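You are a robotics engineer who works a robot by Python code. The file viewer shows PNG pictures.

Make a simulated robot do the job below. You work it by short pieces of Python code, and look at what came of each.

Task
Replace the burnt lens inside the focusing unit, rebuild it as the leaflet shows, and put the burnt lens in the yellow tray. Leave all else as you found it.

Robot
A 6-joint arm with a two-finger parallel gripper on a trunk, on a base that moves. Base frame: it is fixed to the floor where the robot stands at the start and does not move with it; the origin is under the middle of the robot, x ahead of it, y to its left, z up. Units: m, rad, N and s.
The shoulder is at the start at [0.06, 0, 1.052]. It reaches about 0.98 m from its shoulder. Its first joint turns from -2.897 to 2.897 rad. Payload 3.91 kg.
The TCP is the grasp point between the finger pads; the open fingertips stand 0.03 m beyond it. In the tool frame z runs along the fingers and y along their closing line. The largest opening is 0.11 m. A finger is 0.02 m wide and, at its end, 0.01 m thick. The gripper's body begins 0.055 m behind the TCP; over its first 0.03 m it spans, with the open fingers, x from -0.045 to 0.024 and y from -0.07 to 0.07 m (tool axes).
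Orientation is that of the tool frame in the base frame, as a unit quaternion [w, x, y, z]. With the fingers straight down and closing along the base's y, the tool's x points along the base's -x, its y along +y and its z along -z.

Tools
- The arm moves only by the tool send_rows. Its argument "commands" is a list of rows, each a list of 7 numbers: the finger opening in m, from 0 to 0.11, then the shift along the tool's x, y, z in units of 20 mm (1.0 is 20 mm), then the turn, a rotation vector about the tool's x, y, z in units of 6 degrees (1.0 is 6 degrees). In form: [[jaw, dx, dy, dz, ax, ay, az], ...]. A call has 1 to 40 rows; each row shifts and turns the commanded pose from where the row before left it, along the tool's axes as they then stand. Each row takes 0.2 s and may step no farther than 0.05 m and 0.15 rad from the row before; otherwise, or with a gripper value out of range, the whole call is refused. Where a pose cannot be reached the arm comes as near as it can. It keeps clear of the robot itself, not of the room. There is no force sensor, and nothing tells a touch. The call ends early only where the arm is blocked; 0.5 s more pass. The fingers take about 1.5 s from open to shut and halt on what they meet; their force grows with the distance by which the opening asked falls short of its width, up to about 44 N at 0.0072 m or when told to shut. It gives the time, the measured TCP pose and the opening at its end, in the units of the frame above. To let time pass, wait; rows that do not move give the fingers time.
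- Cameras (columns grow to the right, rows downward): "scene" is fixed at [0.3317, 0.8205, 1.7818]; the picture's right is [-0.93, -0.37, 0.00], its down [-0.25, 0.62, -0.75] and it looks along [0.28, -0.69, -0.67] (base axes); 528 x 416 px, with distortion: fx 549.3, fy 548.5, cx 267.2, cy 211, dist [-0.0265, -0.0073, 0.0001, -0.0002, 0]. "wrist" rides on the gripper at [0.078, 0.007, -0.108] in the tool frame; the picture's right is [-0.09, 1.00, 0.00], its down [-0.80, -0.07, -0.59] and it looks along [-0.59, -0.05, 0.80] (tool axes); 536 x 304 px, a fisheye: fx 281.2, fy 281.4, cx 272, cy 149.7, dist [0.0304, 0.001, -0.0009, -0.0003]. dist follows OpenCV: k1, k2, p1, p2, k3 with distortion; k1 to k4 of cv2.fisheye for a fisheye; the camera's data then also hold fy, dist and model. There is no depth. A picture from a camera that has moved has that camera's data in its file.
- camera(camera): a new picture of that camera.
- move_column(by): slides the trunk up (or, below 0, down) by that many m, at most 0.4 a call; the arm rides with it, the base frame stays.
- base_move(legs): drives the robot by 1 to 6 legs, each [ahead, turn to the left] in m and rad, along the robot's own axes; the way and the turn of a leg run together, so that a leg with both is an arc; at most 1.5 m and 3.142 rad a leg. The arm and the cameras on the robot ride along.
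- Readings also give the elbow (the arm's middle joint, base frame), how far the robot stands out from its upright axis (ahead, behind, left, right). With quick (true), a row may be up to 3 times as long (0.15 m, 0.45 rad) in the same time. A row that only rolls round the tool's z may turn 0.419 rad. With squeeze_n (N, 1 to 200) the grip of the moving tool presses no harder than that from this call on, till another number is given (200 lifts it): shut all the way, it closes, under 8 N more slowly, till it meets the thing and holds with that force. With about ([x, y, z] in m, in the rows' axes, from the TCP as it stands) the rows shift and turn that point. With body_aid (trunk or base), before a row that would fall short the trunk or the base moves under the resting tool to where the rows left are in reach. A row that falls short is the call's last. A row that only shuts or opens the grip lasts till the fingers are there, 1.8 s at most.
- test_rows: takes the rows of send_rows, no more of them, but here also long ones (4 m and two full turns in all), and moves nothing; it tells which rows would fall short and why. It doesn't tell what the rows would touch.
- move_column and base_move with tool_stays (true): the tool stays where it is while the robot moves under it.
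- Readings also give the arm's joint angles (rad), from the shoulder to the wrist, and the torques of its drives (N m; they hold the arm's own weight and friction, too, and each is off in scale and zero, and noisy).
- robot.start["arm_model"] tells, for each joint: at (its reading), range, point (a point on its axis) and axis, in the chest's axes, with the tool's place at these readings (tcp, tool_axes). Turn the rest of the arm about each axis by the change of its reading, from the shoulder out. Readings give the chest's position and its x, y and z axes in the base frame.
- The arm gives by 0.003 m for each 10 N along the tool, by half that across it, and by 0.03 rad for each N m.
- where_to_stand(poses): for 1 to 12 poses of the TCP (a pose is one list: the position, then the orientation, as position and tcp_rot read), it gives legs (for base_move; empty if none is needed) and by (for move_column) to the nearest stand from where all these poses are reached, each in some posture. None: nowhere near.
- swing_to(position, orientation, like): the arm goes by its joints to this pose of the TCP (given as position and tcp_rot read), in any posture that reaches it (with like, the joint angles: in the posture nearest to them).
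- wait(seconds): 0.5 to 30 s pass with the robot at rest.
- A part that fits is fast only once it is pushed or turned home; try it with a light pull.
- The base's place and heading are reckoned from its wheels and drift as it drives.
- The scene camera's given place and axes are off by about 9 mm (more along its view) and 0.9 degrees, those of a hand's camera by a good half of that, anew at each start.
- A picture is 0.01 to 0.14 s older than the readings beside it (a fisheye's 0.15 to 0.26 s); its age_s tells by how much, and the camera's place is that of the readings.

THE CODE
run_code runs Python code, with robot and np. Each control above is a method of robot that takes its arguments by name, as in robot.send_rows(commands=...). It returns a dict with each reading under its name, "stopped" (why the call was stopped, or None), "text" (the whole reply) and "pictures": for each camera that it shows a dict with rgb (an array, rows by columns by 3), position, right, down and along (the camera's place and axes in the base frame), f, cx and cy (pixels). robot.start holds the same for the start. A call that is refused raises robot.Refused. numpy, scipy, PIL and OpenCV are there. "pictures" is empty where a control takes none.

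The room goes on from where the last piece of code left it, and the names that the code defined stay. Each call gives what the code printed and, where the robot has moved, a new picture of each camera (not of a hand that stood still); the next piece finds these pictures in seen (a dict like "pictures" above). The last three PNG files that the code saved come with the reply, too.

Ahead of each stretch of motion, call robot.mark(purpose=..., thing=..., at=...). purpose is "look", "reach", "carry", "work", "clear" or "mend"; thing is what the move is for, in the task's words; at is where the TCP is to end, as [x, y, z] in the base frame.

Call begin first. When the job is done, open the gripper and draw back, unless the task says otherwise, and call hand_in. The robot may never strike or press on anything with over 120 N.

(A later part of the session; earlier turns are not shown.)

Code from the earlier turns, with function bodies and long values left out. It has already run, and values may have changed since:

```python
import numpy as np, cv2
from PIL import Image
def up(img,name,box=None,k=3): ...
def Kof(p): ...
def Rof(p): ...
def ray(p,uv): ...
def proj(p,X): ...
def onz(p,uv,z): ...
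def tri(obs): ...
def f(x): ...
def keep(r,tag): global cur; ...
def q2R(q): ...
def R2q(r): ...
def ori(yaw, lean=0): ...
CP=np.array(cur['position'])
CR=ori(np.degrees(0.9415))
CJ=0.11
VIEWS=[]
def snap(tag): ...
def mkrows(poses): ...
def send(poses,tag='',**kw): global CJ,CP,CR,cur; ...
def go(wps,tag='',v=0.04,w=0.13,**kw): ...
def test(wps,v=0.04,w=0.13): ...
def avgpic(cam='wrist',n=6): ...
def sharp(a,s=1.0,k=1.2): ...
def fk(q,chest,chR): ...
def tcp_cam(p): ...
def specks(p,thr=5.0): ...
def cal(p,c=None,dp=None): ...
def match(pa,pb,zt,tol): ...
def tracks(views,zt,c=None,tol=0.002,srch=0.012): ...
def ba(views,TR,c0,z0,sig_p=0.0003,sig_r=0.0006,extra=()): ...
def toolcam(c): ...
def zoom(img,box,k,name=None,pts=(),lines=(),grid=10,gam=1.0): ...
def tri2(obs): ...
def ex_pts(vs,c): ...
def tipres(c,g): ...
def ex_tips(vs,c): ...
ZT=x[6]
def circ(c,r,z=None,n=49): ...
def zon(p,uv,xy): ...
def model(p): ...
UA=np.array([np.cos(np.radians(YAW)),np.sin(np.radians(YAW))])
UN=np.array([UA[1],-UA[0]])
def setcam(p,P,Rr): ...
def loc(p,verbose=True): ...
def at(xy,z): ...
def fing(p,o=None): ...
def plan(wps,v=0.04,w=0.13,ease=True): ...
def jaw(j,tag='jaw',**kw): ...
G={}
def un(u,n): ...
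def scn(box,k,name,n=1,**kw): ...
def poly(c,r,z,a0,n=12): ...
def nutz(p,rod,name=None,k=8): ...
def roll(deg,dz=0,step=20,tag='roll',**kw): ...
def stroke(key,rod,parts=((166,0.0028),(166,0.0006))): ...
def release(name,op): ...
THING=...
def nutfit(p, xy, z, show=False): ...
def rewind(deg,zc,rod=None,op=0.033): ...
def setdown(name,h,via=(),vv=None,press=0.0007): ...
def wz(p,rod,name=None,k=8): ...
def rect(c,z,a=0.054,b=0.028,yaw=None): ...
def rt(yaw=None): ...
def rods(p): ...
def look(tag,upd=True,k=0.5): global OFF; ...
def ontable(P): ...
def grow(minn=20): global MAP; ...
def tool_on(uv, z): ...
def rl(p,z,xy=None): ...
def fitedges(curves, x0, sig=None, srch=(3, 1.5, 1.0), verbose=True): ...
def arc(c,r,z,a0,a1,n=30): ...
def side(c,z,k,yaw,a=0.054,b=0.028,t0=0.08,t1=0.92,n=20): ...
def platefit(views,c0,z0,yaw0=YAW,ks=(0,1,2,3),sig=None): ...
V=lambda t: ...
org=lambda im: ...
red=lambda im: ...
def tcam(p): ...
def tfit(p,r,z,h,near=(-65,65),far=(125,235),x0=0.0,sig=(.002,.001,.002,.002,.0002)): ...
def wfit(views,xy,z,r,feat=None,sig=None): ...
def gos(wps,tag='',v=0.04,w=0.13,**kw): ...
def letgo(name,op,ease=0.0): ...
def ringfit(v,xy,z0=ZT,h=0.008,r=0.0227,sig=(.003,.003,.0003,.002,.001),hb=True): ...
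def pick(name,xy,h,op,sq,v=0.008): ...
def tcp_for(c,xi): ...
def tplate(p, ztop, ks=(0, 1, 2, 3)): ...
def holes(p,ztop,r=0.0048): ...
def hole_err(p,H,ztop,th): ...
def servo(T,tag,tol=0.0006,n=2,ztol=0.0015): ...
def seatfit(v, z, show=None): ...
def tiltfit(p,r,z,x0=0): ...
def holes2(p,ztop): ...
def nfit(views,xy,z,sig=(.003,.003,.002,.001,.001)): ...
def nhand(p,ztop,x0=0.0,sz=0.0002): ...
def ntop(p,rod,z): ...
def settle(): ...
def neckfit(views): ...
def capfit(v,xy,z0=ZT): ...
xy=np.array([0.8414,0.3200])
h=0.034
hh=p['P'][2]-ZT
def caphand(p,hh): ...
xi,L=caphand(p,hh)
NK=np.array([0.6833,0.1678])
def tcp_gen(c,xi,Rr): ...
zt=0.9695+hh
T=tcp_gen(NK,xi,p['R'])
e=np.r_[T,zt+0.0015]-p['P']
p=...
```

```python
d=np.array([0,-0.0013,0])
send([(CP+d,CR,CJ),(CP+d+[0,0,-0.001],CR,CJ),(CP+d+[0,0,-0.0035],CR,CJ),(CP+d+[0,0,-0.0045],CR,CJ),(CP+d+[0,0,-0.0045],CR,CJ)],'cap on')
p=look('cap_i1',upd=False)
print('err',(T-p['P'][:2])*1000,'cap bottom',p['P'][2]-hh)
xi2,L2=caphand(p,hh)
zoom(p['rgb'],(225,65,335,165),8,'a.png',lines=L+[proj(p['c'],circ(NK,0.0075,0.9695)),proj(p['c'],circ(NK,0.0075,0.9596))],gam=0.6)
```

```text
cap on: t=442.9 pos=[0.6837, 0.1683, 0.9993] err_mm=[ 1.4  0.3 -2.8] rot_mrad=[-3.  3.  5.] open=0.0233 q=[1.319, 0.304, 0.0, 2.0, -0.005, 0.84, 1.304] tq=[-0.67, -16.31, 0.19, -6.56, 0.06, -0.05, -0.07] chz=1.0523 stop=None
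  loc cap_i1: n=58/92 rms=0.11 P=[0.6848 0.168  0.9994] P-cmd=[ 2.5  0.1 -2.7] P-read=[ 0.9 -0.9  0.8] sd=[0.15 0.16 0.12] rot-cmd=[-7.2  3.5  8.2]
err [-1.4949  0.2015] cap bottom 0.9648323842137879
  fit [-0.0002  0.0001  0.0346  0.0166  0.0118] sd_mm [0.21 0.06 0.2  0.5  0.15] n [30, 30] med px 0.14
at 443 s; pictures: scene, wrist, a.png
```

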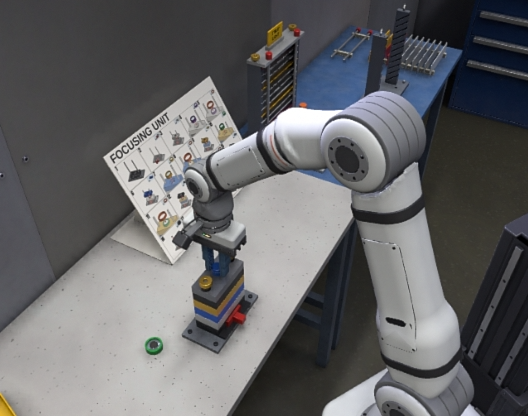

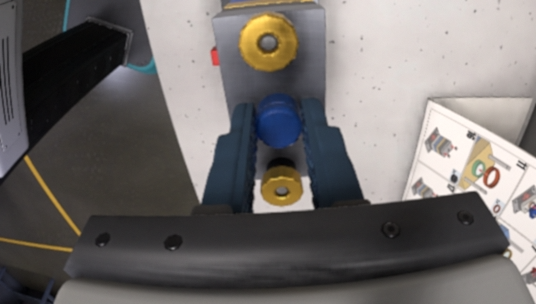

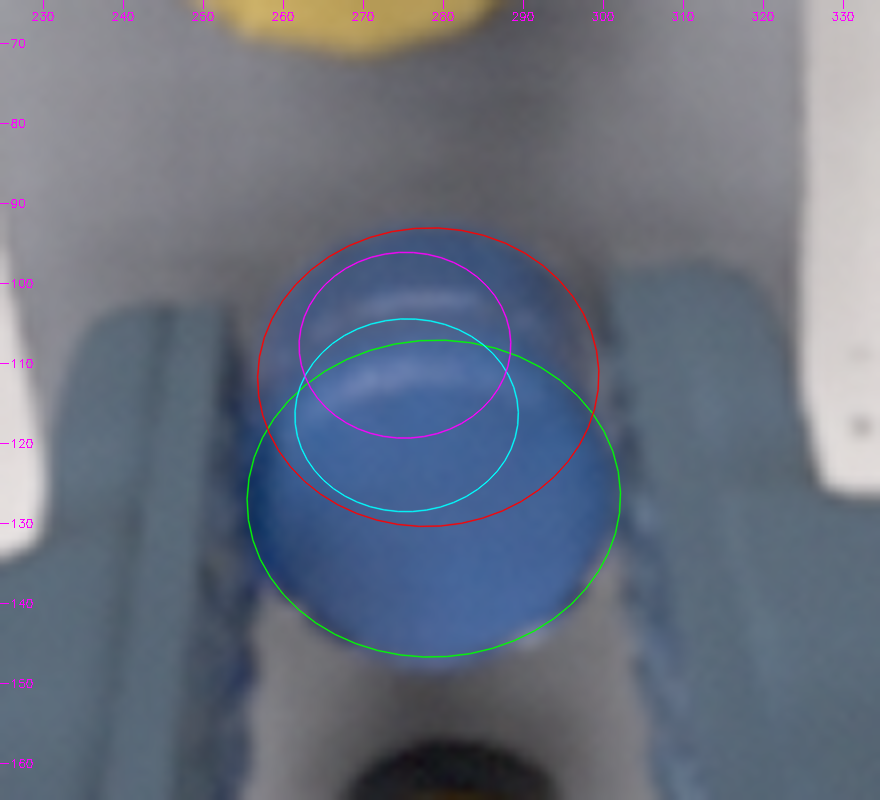

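```python
robot.mark(purpose='work',thing=THING['cap'],at=[float(T[0]),float(T[1]),float(0.9596+hh)])
gos([(CP+[-0.0017,0.0001,-0.002],None,None),(np.array([CP[0]-0.0017,CP[1]+0.0001,0.9925]),None,None)],'press cap',v=0.003)
p=look('cap_i2',upd=False)
print('err',(T-p['P'][:2])*1000,'cap bottom',p['P'][2]-hh)
xi2,L2=caphand(p,hh)
x,Lc=capfit(p,NK,0.9596)
zoom(p['rgb'],(225,65,335,165),8,'a.png',lines=L+[proj(p['c'],circ(NK,0.0075,0.9695)),proj(p['c'],circ(NK,0.0075,0.9596))],gam=0.6)
```

```text
press cap: t=444.3 pos=[0.6827, 0.1694, 0.994] err_mm=[2.1 1.3 1.5] rot_mrad=[-5. -7.  5.] open=0.0233 q=[1.323, 0.304, 0.0, 2.012, -0.002, 0.819, 1.3] tq=[-0.24, -10.94, 0.35, -1.22, 0.01, 1.12, -0.01] chz=1.0524 stop=None
  loc cap_i2: n=52/81 rms=0.12 P=[0.6837 0.1678 0.9944] P-cmd=[ 3.  -0.3  1.9] P-read=[ 1.2 -1.6  0.3] sd=[0.15 0.18 0.12] rot-cmd=[-5.4 -2.7  7.7]
err [-0.3436  0.4239] cap bottom 0.9598337610099339
  fit [-0.0003  0.0001  0.0346  0.0163  0.0118] sd_mm [0.2  0.06 0.2  0.47 0.15] n [30, 30] med px 0.12
  fit [0.6838 0.1675 0.9596 0.017  0.0116] sd_mm [0.08 0.27 0.3  0.57 0.18] n [29, 30] med px 0.15
at 444 s; pictures: scene, wrist, a.png
```

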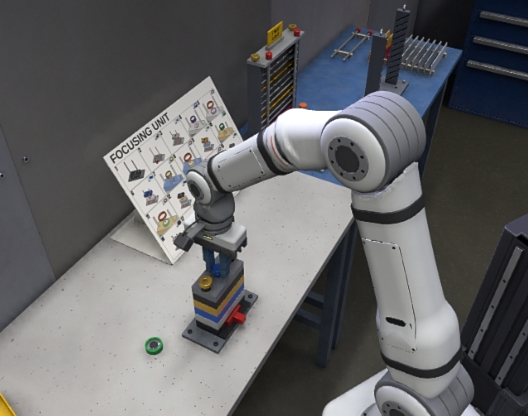

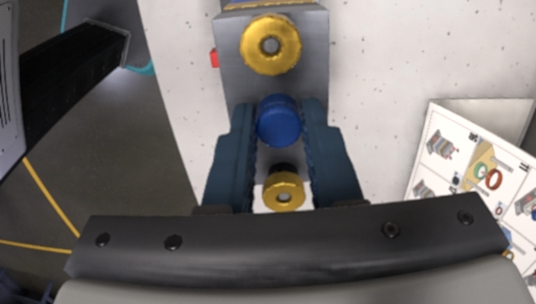

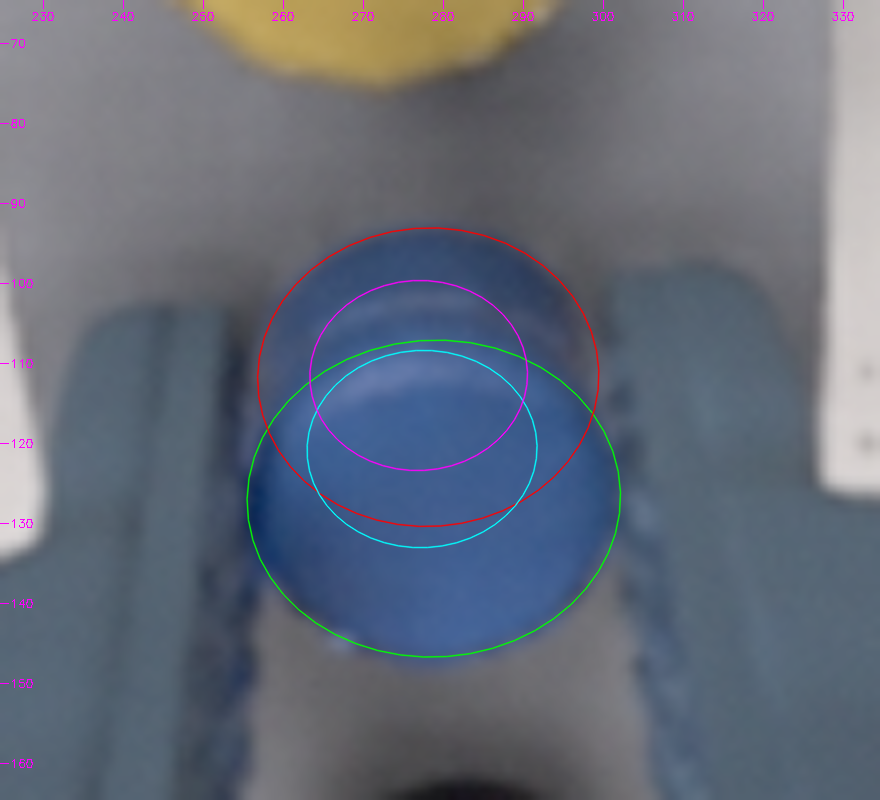

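```python
send([(CP+[-0.0003,0,-0.002],CR,CJ),(CP+[-0.0005,0,-0.003],CR,CJ),(CP+[-0.0005,0,-0.003],CR,CJ)],'press cap home')
p=look('cap_i3',upd=False)
print('err',(T-p['P'][:2])*1000,'cap bottom',p['P'][2]-hh)
xi2,L2=caphand(p,hh)
c0=CP.copy()
send([(np.array([c0[0]+0.0005,c0[1],0.994]),CR,CJ),(np.array([c0[0]+0.001,c0[1],0.9975]),CR,CJ),(np.array([c0[0]+0.001,c0[1],0.9990]),CR,CJ),(np.array([c0[0]+0.001,c0[1],0.9990]),CR,CJ)],'light pull')
p=look('cap_pull',upd=False)
print('err',(T-p['P'][:2])*1000,'cap bottom',p['P'][2]-hh)
xi2,L2=caphand(p,hh)
zoom(p['rgb'],(225,65,335,165),8,'a.png',lines=L+[proj(p['c'],circ(NK,0.0075,0.9695)),proj(p['c'],circ(NK,0.0075,0.9596))],gam=0.6)
```

```text
press cap home: t=445.1 pos=[0.6826, 0.1694, 0.994] err_mm=[2.5 1.3 4.5] rot_mrad=[ -1. -11.   5.] open=0.0233 q=[1.325, 0.304, 0.0, 2.012, 0.003, 0.815, 1.295] tq=[1.38, -7.48, 0.18, 0.77, -0.72, 0.97, -0.09] chz=1.0524 stop=None
  loc cap_i3: n=56/89 rms=0.11 P=[0.6835 0.1679 0.9943] P-cmd=[ 3.4 -0.1  4.8] P-read=[ 1.3 -1.5 -0. ] sd=[0.15 0.16 0.12] rot-cmd=[-5.  -6.6  7.5]
err [-0.1813  0.2995] cap bottom 0.9596856388238235
  fit [-0.0003  0.0001  0.0345  0.0163  0.0119] sd_mm [0.2  0.06 0.2  0.47 0.14] n [30, 30] med px 0.13
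light pull: t=446.0 pos=[0.6828, 0.1694, 0.994] err_mm=[ 1.7  1.3 -5. ] rot_mrad=[-2. -7.  5.] open=0.0233 q=[1.323, 0.302, 0.0, 2.012, 0.002, 0.82, 1.297] tq=[-0.67, -17.51, 0.35, -6.93, -0.05, 0.85, 0.01] chz=1.0519 stop=None
  loc cap_pull: n=58/88 rms=0.14 P=[0.6836 0.168  0.9942] P-cmd=[ 2.5 -0.1 -4.8] P-read=[ 1.1 -1.2  0.3] sd=[0.14 0.16 0.12] rot-cmd=[-4.2 -4.5  7.8]
err [-0.3076  0.2696] cap bottom 0.9596372529645059
  fit [-0.0004  0.      0.0346  0.0162  0.0118] sd_mm [0.17 0.07 0.2  0.35 0.11] n [30, 30] med px 0.14
at 446 s; pictures: scene, wrist, a.png
```

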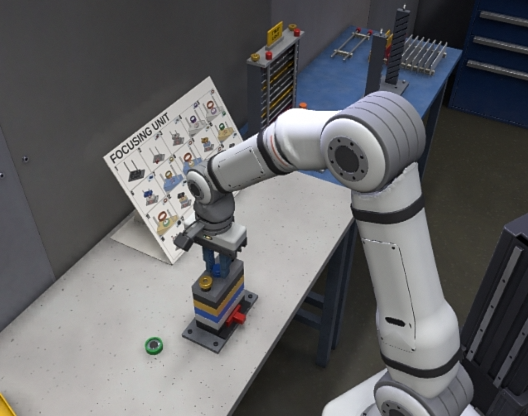

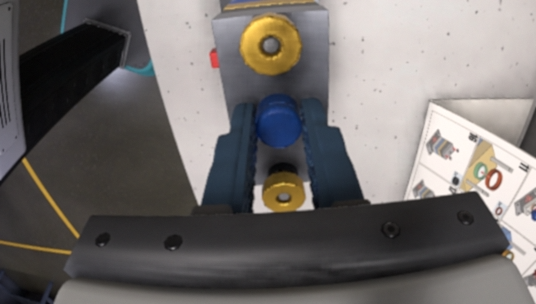

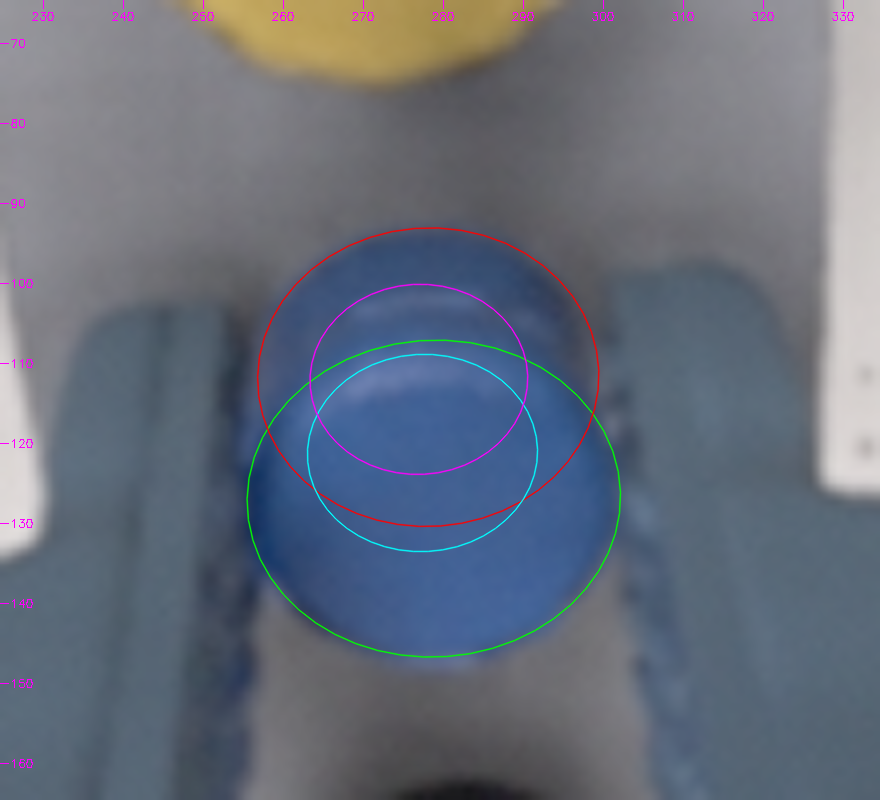

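```python
a,b=V('tray'),V('unit1')
zoom(a['rgb'],(130,130,250,230),8,'a.png');zoom(b['rgb'],(440,115,536,215),8,'b.png')
for v,pts in [(a,[(192.5,145),(226.5,205),(165,215)]),(b,[(489,132),(528.5,148.5),(492.5,195)])]:
    print([np.round(onz(v['c'],np.array(q,float),0.84),3) for q in pts])
# views with the most yellow-tray pixels
sc=[]
for v in VIEWS:
    if 'c' not in v: continue
    u=proj(v['c'],[0.96,0.59,0.83]);dd=np.array([0.96,0.59,0.83])-v['c']['position']
    if 10<u[0]<526 and 10<u[1]<200 and dd@v['c']['along']>0: sc.append((v['tag'],np.round(u)))
print(sc)
```

```text
[array([0.862, 0.55 , 0.84 ]), array([0.918, 0.673, 0.84 ]), array([1.033, 0.617, 0.84 ])]
[array([0.859, 0.548, 0.84 ]), array([0.921, 0.675, 0.84 ]), array([1.035, 0.62 , 0.84 ])]
[('tray', array([177., 186.])), ('unit1', array([490., 168.])), ('unit2', array([525., 154.])), ('nutA_300', array([ 17., 193.])), ('nutA_600', array([ 19., 193.])), ('nutA_900', array([ 18., 193.])), ('nutA_1200', array([ 23., 197.]))]
at 446 s; pictures: a.png, b.png
```

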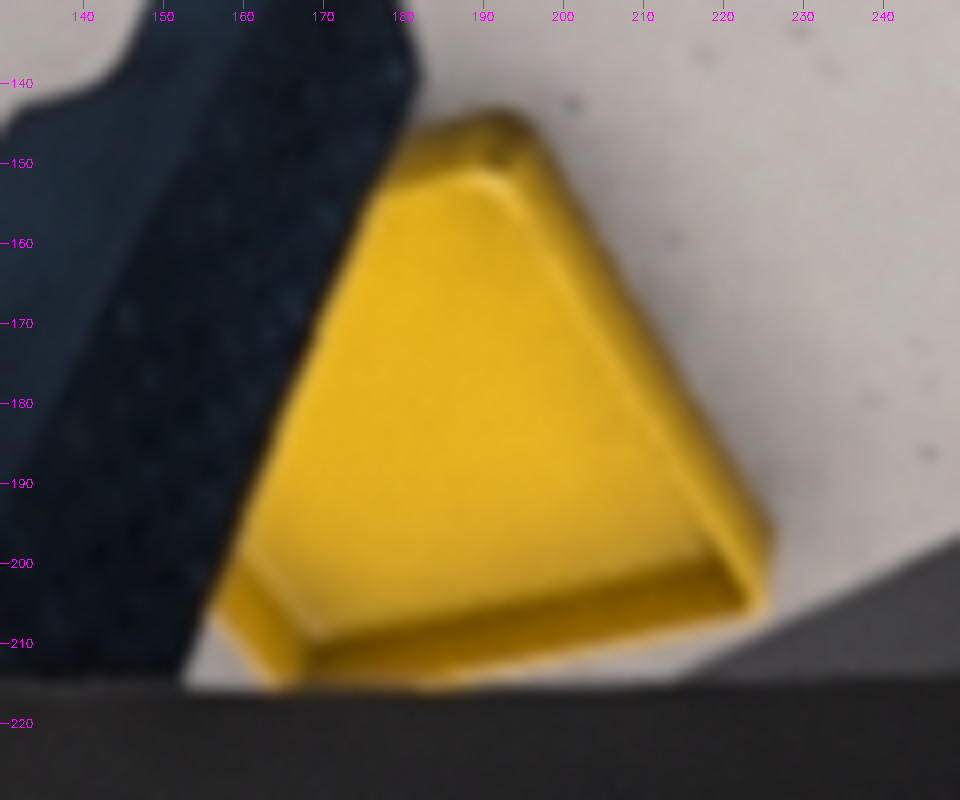

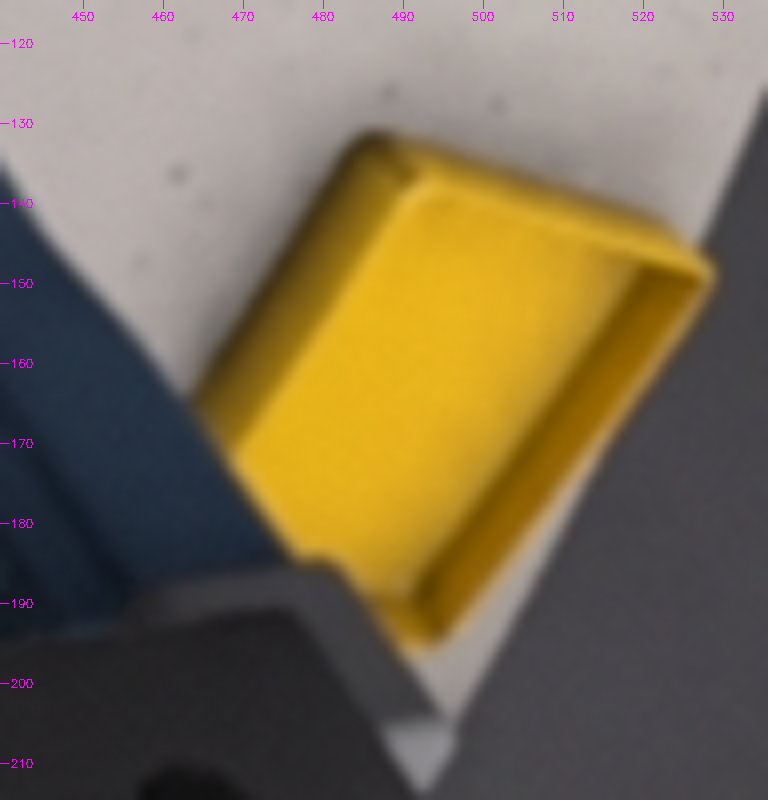

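```python
C=[]
for ua,ub in [((191,152.5),(492.3,138.3)),((224.5,205.5),(528.3,149)),((164.5,216),(493,195.3))]:
    X,e=tri([(a['c'],np.array(ua)),(b['c'],np.array(ub))]);C.append(X);print(np.round(X,4),e)
for ua,ub in [((193,143.5),(486,131.2))]:
    print('foot',tri([(a['c'],np.array(ua)),(b['c'],np.array(ub))]))
print('inner floor corner',tri([(a['c'],np.array((168,209.5))),(b['c'],np.array((491,188.5)))]))
TC=(C[0]+C[2])/2;print('centre',TC,np.linalg.norm(C[1]-C[0]),np.linalg.norm(C[2]-C[1]))
def test(wps):
    ps=[(np.array(P),Rr,0.04) for P,Rr in wps]
    r=robot.test_rows(commands=mkrows(ps));print(r['text'][:700])
for xy in [TC[:2],TC[:2]+[-0.015,-0.005]]:
    test([([0.775,0.2936,1.02],rt(-96)),([0.775,0.2936,0.86],rt(-96)),([0.80,0.35,0.91],rt(-96)),([xy[0],xy[1],0.91],rt(-96)),([xy[0],xy[1],0.858],rt(-96))])
```

```text
[0.8702 0.5555 0.8453] [array([ 0.2, -0.1]), array([-0. ,  0.2])]
[0.9164 0.6675 0.8456] [array([ 0., -0.]), array([0., 0.])]
[1.0291 0.6152 0.8456] [array([ 0.1, -0.2]), array([0. , 0.2])]
foot (array([0.8669, 0.5522, 0.8284]), [array([ 0.3, -0.3]), array([-0. ,  0.4])])
inner floor corner (array([1.0216, 0.6148, 0.833 ]), [array([ 0.3, -0.3]), array([0. , 0.4])])
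centre [0.9497 0.5854 0.8455] 0.12113116809148779 0.12430634757033879
every row is in reach
every row is in reach
at 446 s; pictures: scene, wrist
```

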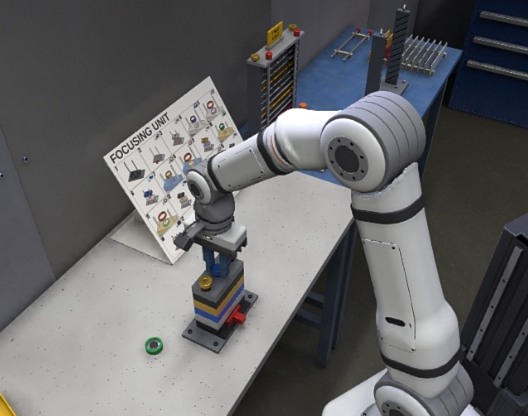

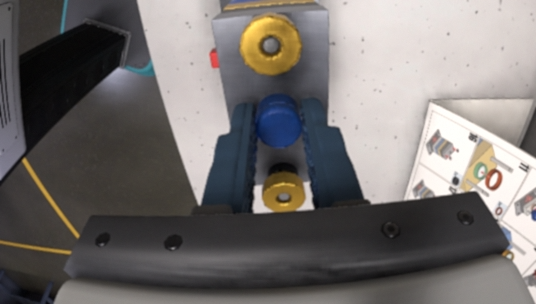

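```python
E=[onz(a['c'],np.array(q,float),ZT) for q in [(1,93),(50,146),(100,191)]]+[onz(b['c'],np.array(q,float),ZT) for q in [(535,127),(512,177),(497,205)]]
print(np.round(E,3))
E=np.array(E)[:,:2];m=E.mean(0);u_=np.linalg.svd(E-m)[2];print(u_,'dist of tray centre to back edge',(TC[:2]-m)@u_[1], 'camera',(TC[:2]+0.078*UA-m)@u_[1],'body',(TC[:2]+0.07*UN-m)@u_[1])
print([np.round(onz(a['c'],np.array(q,float),ZT),3) for q in [(215,213),(300,174),(378,131)]])
for tg in ['cap_p','nutB_p','nutB_p2']:
    x,L=ringfit(V(tg),G['burnt']['xy'],ZT,0.014,0.0177)
```

```text
[[1.08  0.221 0.819]
 [1.101 0.362 0.819]
 [1.118 0.496 0.819]
 [0.888 0.7   0.819]
 [1.019 0.686 0.819]
 [1.11  0.678 0.819]]
[[-0.2443  0.9697]
 [ 0.9697  0.2443]] dist of tray centre to back edge -0.08478627910508488 camera -0.057931879475066145 body -0.019065771861121298
[array([0.971, 0.688, 0.819]), array([0.786, 0.715, 0.819]), array([0.641, 0.726, 0.819])]
  fit [0.7749 0.2929 0.8191 0.0128 0.0181] sd_mm [0.19 0.24 0.3  0.14 0.08] n [19, 18, 21] med px 0.11
  fit [0.775  0.2938 0.8191 0.0136 0.0177] sd_mm [0.12 0.19 0.3  0.11 0.06] n [30, 30, 30] med px 0.11
  fit [0.7749 0.2937 0.8191 0.0135 0.0176] sd_mm [0.13 0.22 0.3  0.1  0.06] n [30, 30, 30] med px 0.12
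at 446 s; pictures: none, as the robot has not moved
```

```python
robot.mark(purpose='clear',thing=THING['cap'],at=[float(CP[0]),float(CP[1]),1.022])
send([(CP+[0.001,0,-0.002],CR,0.04)]*3,'let go cap')
p=look('cap_go',upd=False)
x,Lc=capfit(p,NK,0.9596)
zoom(p['rgb'],(200,20,360,210),5,'a.png',lines=Lc,gam=0.7)
xy=np.array([0.7750,0.2936]);h=0.0365
robot.mark(purpose='reach',thing=THING['burnt'],at=[float(xy[0]),float(xy[1]),float(ZT+h)])
OFF=np.array([0.0008,0.0008,-0.0038])
gos([(np.array([CP[0],CP[1],1.028]),None,0.04),(at(un(0.06,0.055),1.024),None,0.048),(at(un(0.13,0.078),0.97),None,None),(at(xy,ZT+h+0.05),None,None),(at(xy,ZT+h+0.016),None,None)],'to burnt',v=[0.02,0.04,0.04,0.04,0.02])
p=look('burnt_p',upd=False)
x,L=ringfit(p,xy,ZT,0.0136,0.0177)
zoom(p['rgb'],(200,50,360,180),6,'b.png',lines=L,gam=0.7)
print([np.round(onz(a['c'],np.array(q,float),0.0),3) for q in [(300,176),(304,210)]])
```

```text
let go cap: t=446.8 pos=[0.6836, 0.1689, 0.9941] err_mm=[ 1.5  0.8 -2.9] rot_mrad=[-3.  3.  5.] open=0.0402 q=[1.318, 0.309, 0.0, 2.004, -0.007, 0.829, 1.306] tq=[-0.64, -15.66, 0.25, -7.0, -0.03, 0.07, -0.02] chz=1.0522 stop=None
  loc cap_go: n=49/80 rms=0.16 P=[0.6845 0.1682 0.9948] P-cmd=[ 2.3  0.1 -2.2] P-read=[ 0.4 -0.7  0.8] sd=[0.16 0.2  0.12] rot-cmd=[-5.8  3.7  7.5]
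  fit [0.6838 0.1673 0.9596 0.0165 0.0118] sd_mm [0.06 0.26 0.3  0.52 0.15] n [30, 30] med px 0.2
to burnt: t=449.4 pos=[0.7742, 0.294, 0.8723] err_mm=[ 0.   1.2 -3.1] rot_mrad=[ 6. -0.  5.] open=0.0479 q=[1.028, 0.63, 0.0, 1.878, 0.005, 0.634, 1.588] tq=[-0.26, -21.81, 0.22, -5.85, 0.07, -0.05, -0.12] chz=1.0521 stop=None
  loc burnt_p: n=80/91 rms=0.19 P=[0.7738 0.2936 0.8722] P-cmd=[-0.4  0.8 -3.3] P-read=[-0.5 -0.6  0.4] sd=[0.04 0.04 0.03] rot-cmd=[1.3 3.6 6.1]
  fit [0.7751 0.2931 0.8191 0.0124 0.0181] sd_mm [0.06 0.16 0.3  0.18 0.06] n [30, 27, 30] med px 0.1
[array([1.183, 1.35 , 0.   ]), array([1.338, 1.599, 0.   ])]
at 449 s; pictures: scene, wrist, a.png, b.png
```

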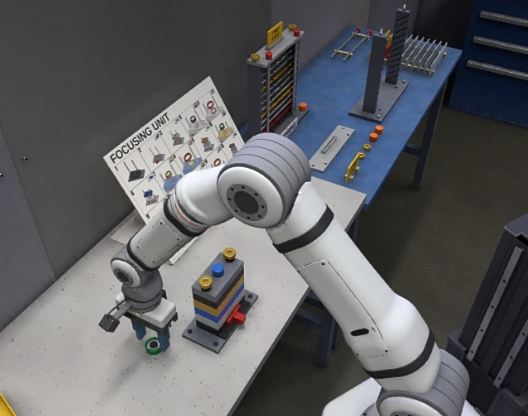

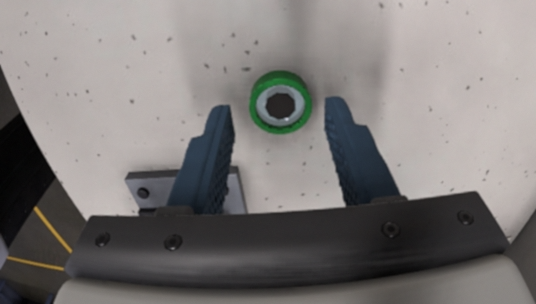

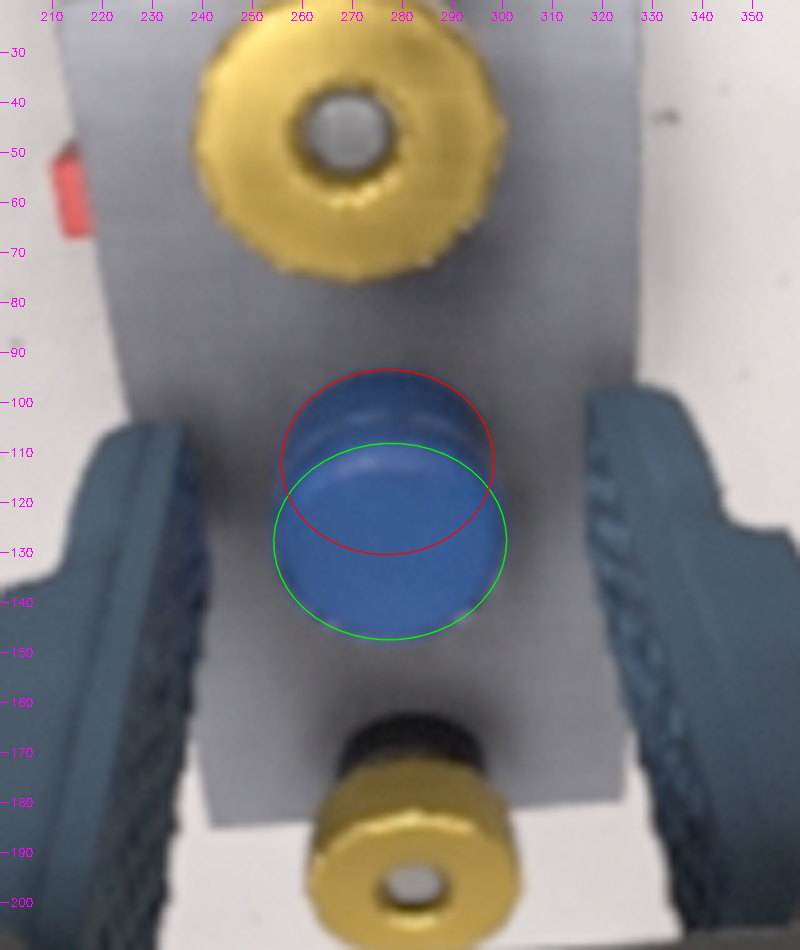

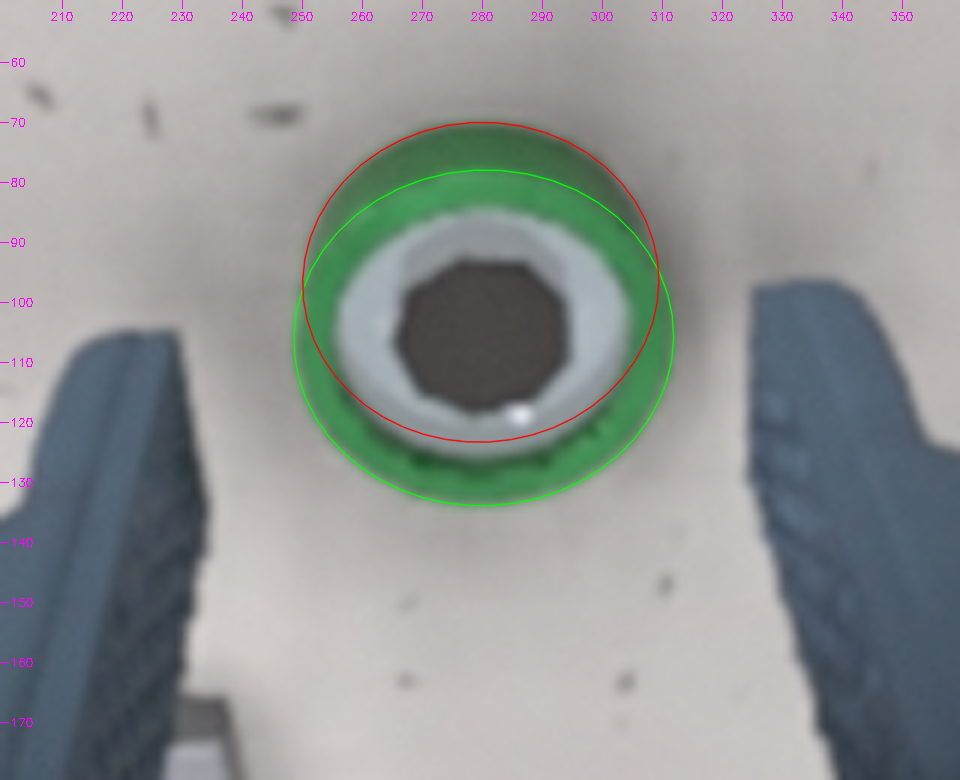

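```python
xy=np.array([0.7750,0.2935]);h=0.035
OFF=np.array([0.0001,0.0008,-0.0036])
p=pick('burnt',xy,h,0.048,18)
hh=p['P'][2]-ZT;print('h',hh)
T=TC[:2]+[-0.005,-0.002]
robot.mark(purpose='carry',thing=THING['burnt'],at=[float(T[0]),float(T[1]),float(ZT+0.004+hh)])
gos([(CP+[0.002,0.004,0.03],None,None),(at((0.82,0.37),0.92),None,None),(at(T+[-0.02,-0.03],0.915),None,None),(at(T,0.895),None,None),(at(T,ZT+hh+0.016),None,None)],'to tray',v=[0.02,0.04,0.04,0.03,0.015])
w=robot.camera(camera='wrist')['pictures']['wrist']
zoom(w['rgb'],(100,0,460,230),3,'a.png',lines=[proj(w,np.array([C[0],C[1],C[2],C[0]+C[2]-C[1],C[0]]))])
```

```text
down burnt: t=450.5 pos=[0.7755, 0.2948, 0.8531] err_mm=[ 0.6  2.1 -4.6] rot_mrad=[ 6. -0.  5.] open=0.0479 q=[1.028, 0.667, 0.0, 1.876, 0.007, 0.6, 1.588] tq=[-0.52, -21.93, 0.5, -5.46, 0.11, -0.05, -0.12] chz=1.0521 stop=None
  loc burnt_p2: n=70/81 rms=0.19 P=[0.7755 0.294  0.8543] P-cmd=[ 0.6  1.3 -3.4] P-read=[ 0.2 -0.8  0.8] sd=[0.04 0.03 0.03] rot-cmd=[2.  2.  6.1]
   off [-0.5 -0.5 -0.2]
grip burnt: t=451.8 pos=[0.7756, 0.2949, 0.8532] err_mm=[ 0.7  2.2 -4.5] rot_mrad=[ 6. -0.  5.] open=0.0349 q=[1.026, 0.667, 0.0, 1.874, 0.005, 0.602, 1.59] tq=[-0.66, -21.08, 0.24, -5.88, 0.06, -0.08, -0.06] chz=1.0521 stop=None
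  loc burnt_p3: n=68/76 rms=0.21 P=[0.7758 0.2938 0.8532] P-cmd=[ 0.9  1.1 -4.5] P-read=[ 0.4 -1.1 -0.3] sd=[0.04 0.03 0.03] rot-cmd=[2.  1.9 6.3]
h 0.03409829291026201
to tray: t=455.0 pos=[0.9445, 0.5847, 0.8686] err_mm=[-0.1  2.1 -4.2] rot_mrad=[ 6. -0.  5.] open=0.0349 q=[0.597, 1.115, 0.0, 0.888, 0.003, 1.138, 2.023] tq=[-0.76, -30.31, 0.53, -7.42, 0.04, -0.09, 0.0] chz=1.0521 stop=None
at 455 s; pictures: scene, wrist, a.png
```

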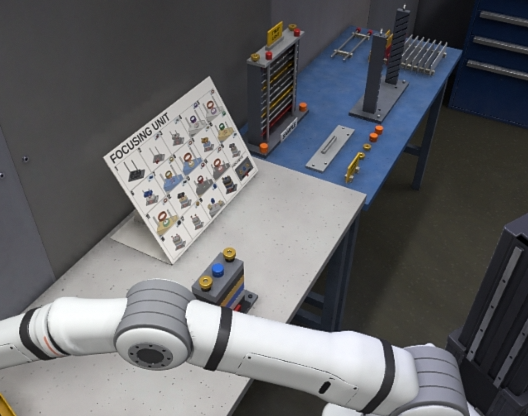

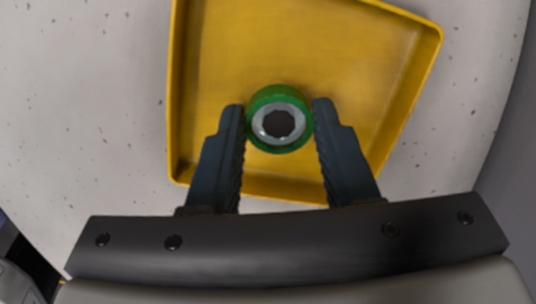

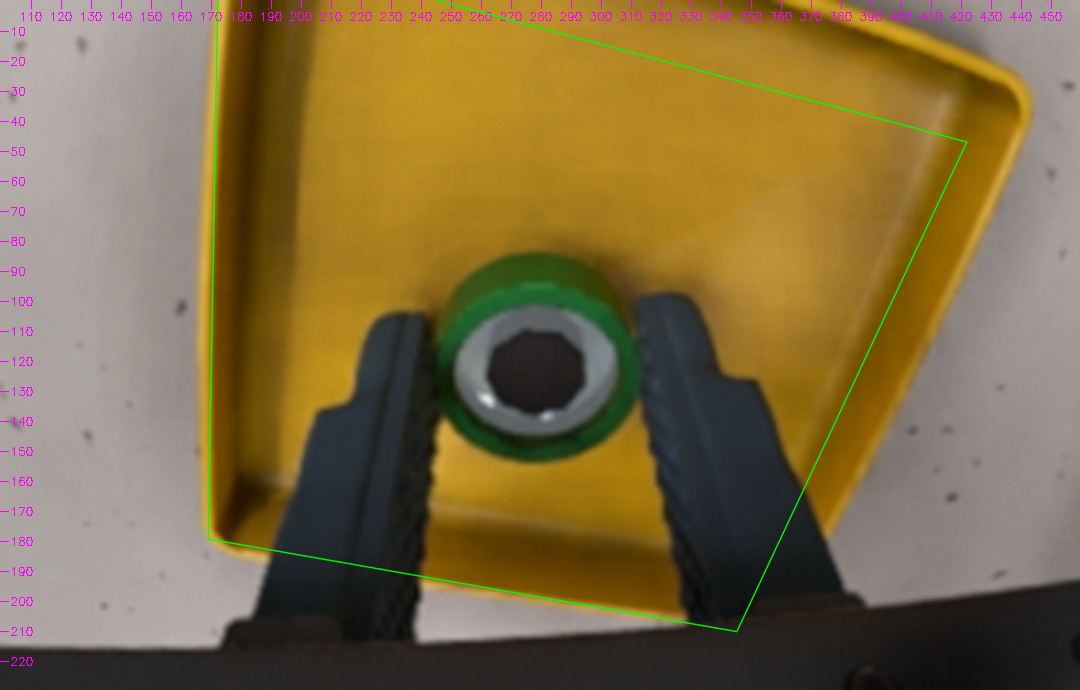

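```python
r=gos([(CP+[0,0,-0.0125],None,None)],'set burnt',v=0.005)
for i in range(3):
    if r['joint torques'][1]>-28.3: break
    r=send([(CP+[0,0,-0.0015],CR,CJ)]*2,'set burnt')
w=robot.camera(camera='wrist')['pictures']['wrist']
zoom(w['rgb'],(200,50,360,180),6,'a.png')
```

```text
set burnt: t=456.2 pos=[0.9453, 0.5852, 0.8583] err_mm=[ 0.7  2.6 -2. ] rot_mrad=[ 6. -0.  5.] open=0.0349 q=[0.595, 1.127, 0.0, 0.892, 0.003, 1.121, 2.023] tq=[-0.79, -27.58, 0.47, -6.98, 0.18, -0.18, -0.08] chz=1.0524 stop=None
at 456 s; pictures: scene, wrist, a.png
```

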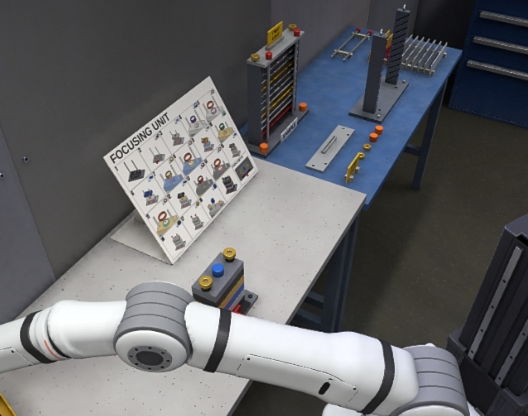

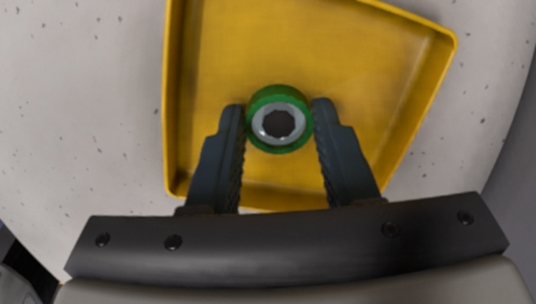

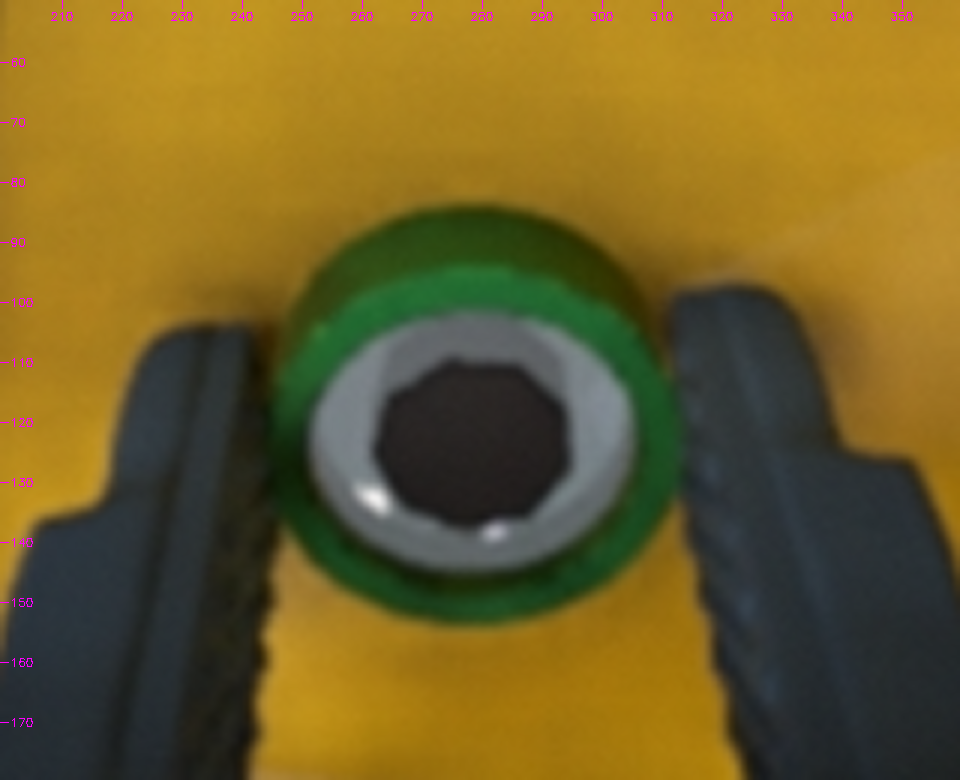

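```python
robot.mark(purpose='clear',thing=THING['burnt'],at=[0.85,0.56,1.03])
jaw(0.052,'release burnt')
gos([(CP+[0,0,0.05],None,0.052),(np.array([0.915,0.575,0.975]),None,0.08),(np.array([0.85,0.56,1.035]),None,0.09)],'draw back',v=[0.02,0.035,0.035])
w=robot.camera(camera='wrist')['pictures']['wrist'];s=robot.camera(camera='scene')['pictures']['scene']
Image.fromarray(cv2.resize(w['rgb'],None,fx=2.4,fy=2.4,interpolation=cv2.INTER_CUBIC)).save('a.png')
s0=robot.start['pictures']['scene']['rgb']
Image.fromarray(np.hstack([cv2.resize(i,None,fx=1.5,fy=1.5,interpolation=cv2.INTER_CUBIC) for i in (s0,s['rgb'])])).save('b.png')
Image.fromarray(np.hstack([zoom(i,(170,235,270,360),6,None,grid=0) for i in (s0,s['rgb'])])).save('c.png')
```

```text
release burnt: t=457.0 pos=[0.9454, 0.5846, 0.8571] err_mm=[ 0.8  2.  -3.2] rot_mrad=[ 6. -0.  5.] open=0.0517 q=[0.595, 1.129, 0.0, 0.894, 0.003, 1.119, 2.023] tq=[-0.3, -30.2, 0.24, -7.68, 0.09, -0.08, -0.08] chz=1.0523 stop=None
draw back: t=459.2 pos=[0.848, 0.5613, 1.0334] err_mm=[-2.   1.3 -1.6] rot_mrad=[ 1. -4.  5.] open=0.0897 q=[0.579, 0.651, 0.0, 1.323, 0.003, 1.164, 2.04] tq=[-0.03, -23.19, 0.22, -8.14, 0.14, 0.02, -0.11] chz=1.0523 stop=None
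at 459 s; pictures: scene, wrist, a.png, b.png, c.png
```

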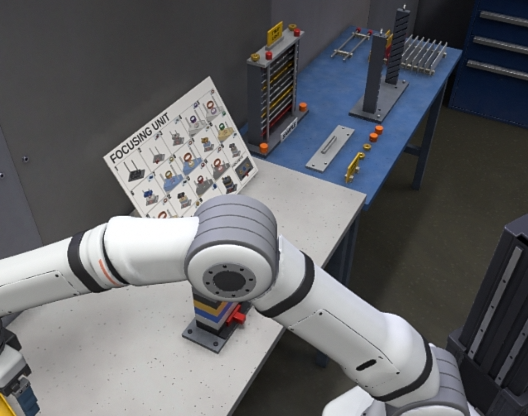

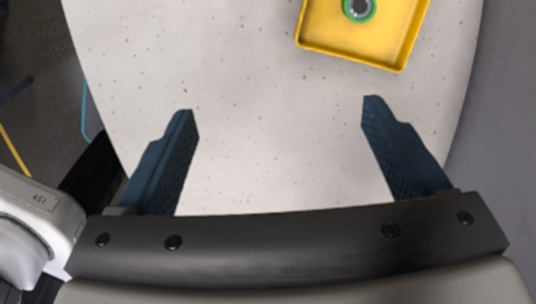

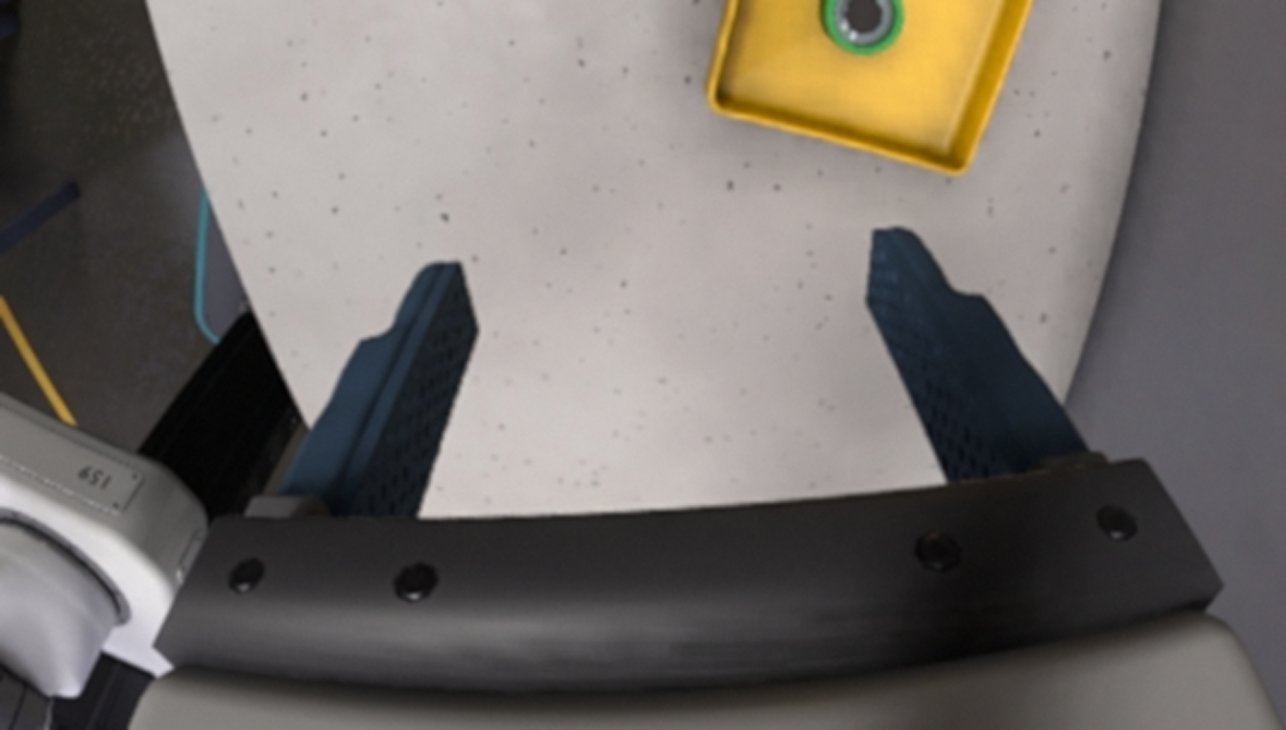

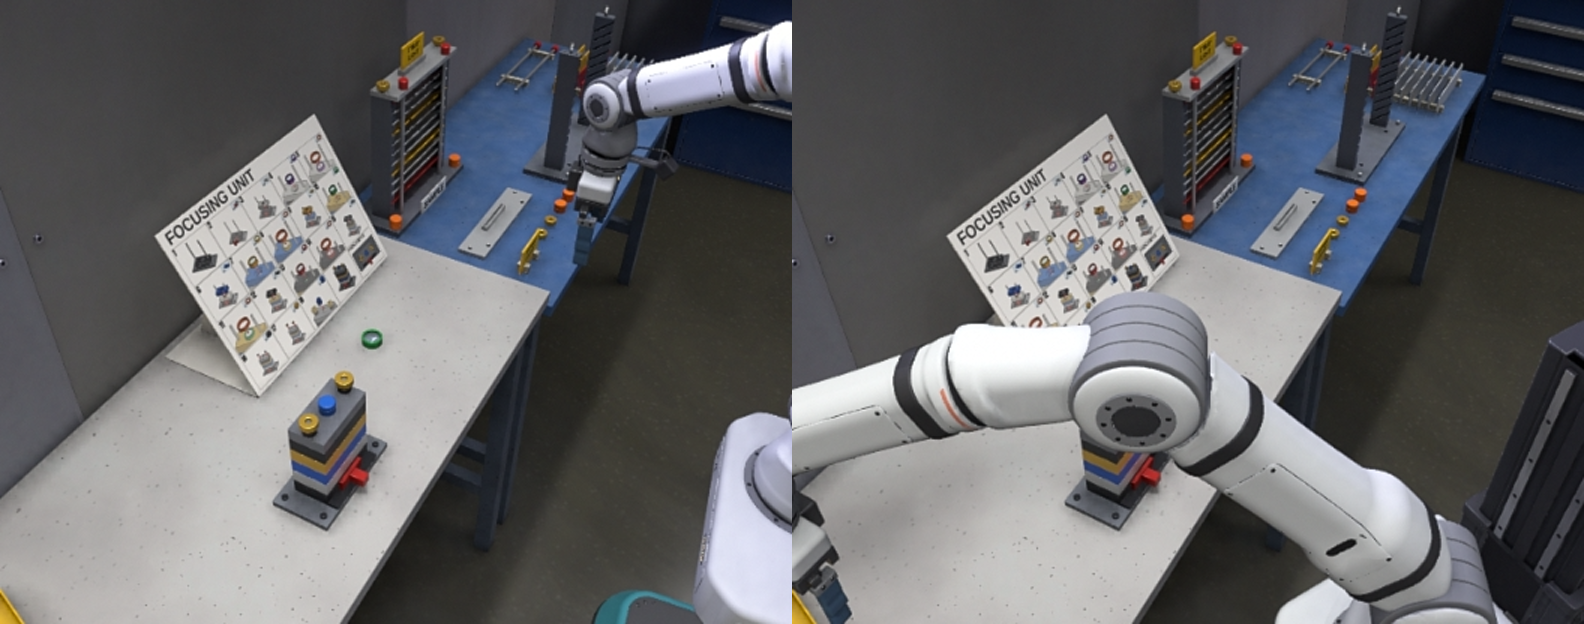

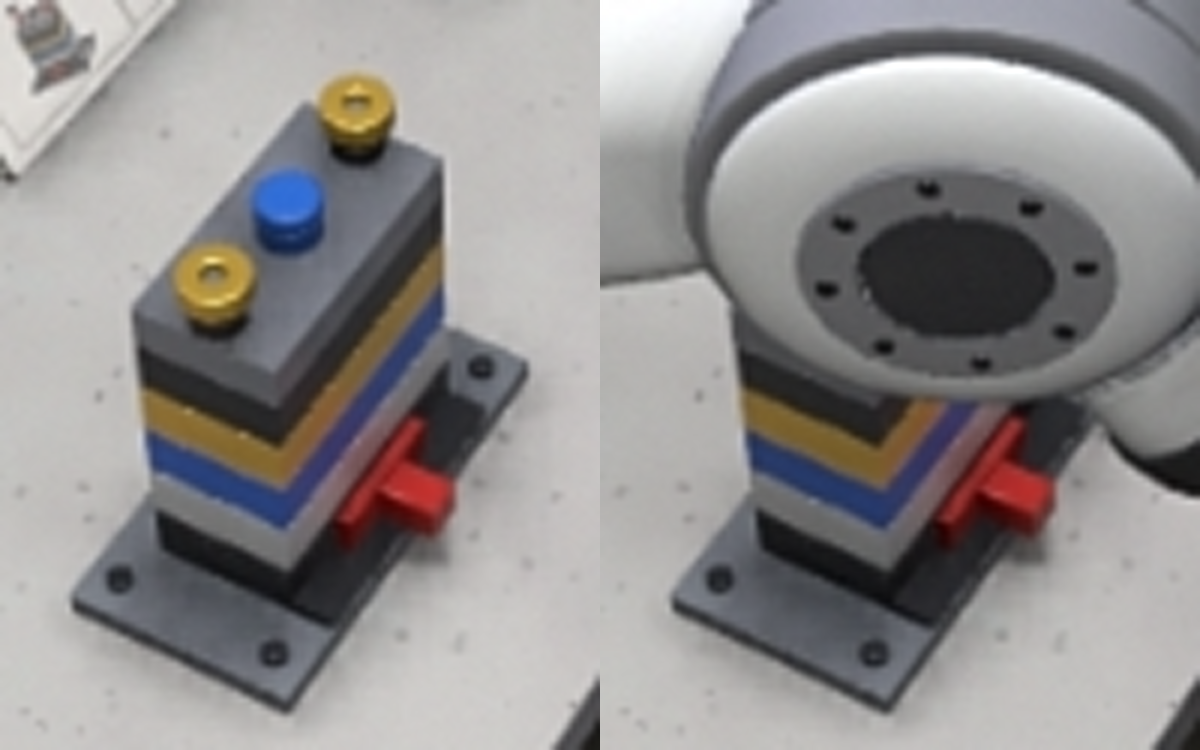

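Request:
hand_in()

```text
Handed in.
```

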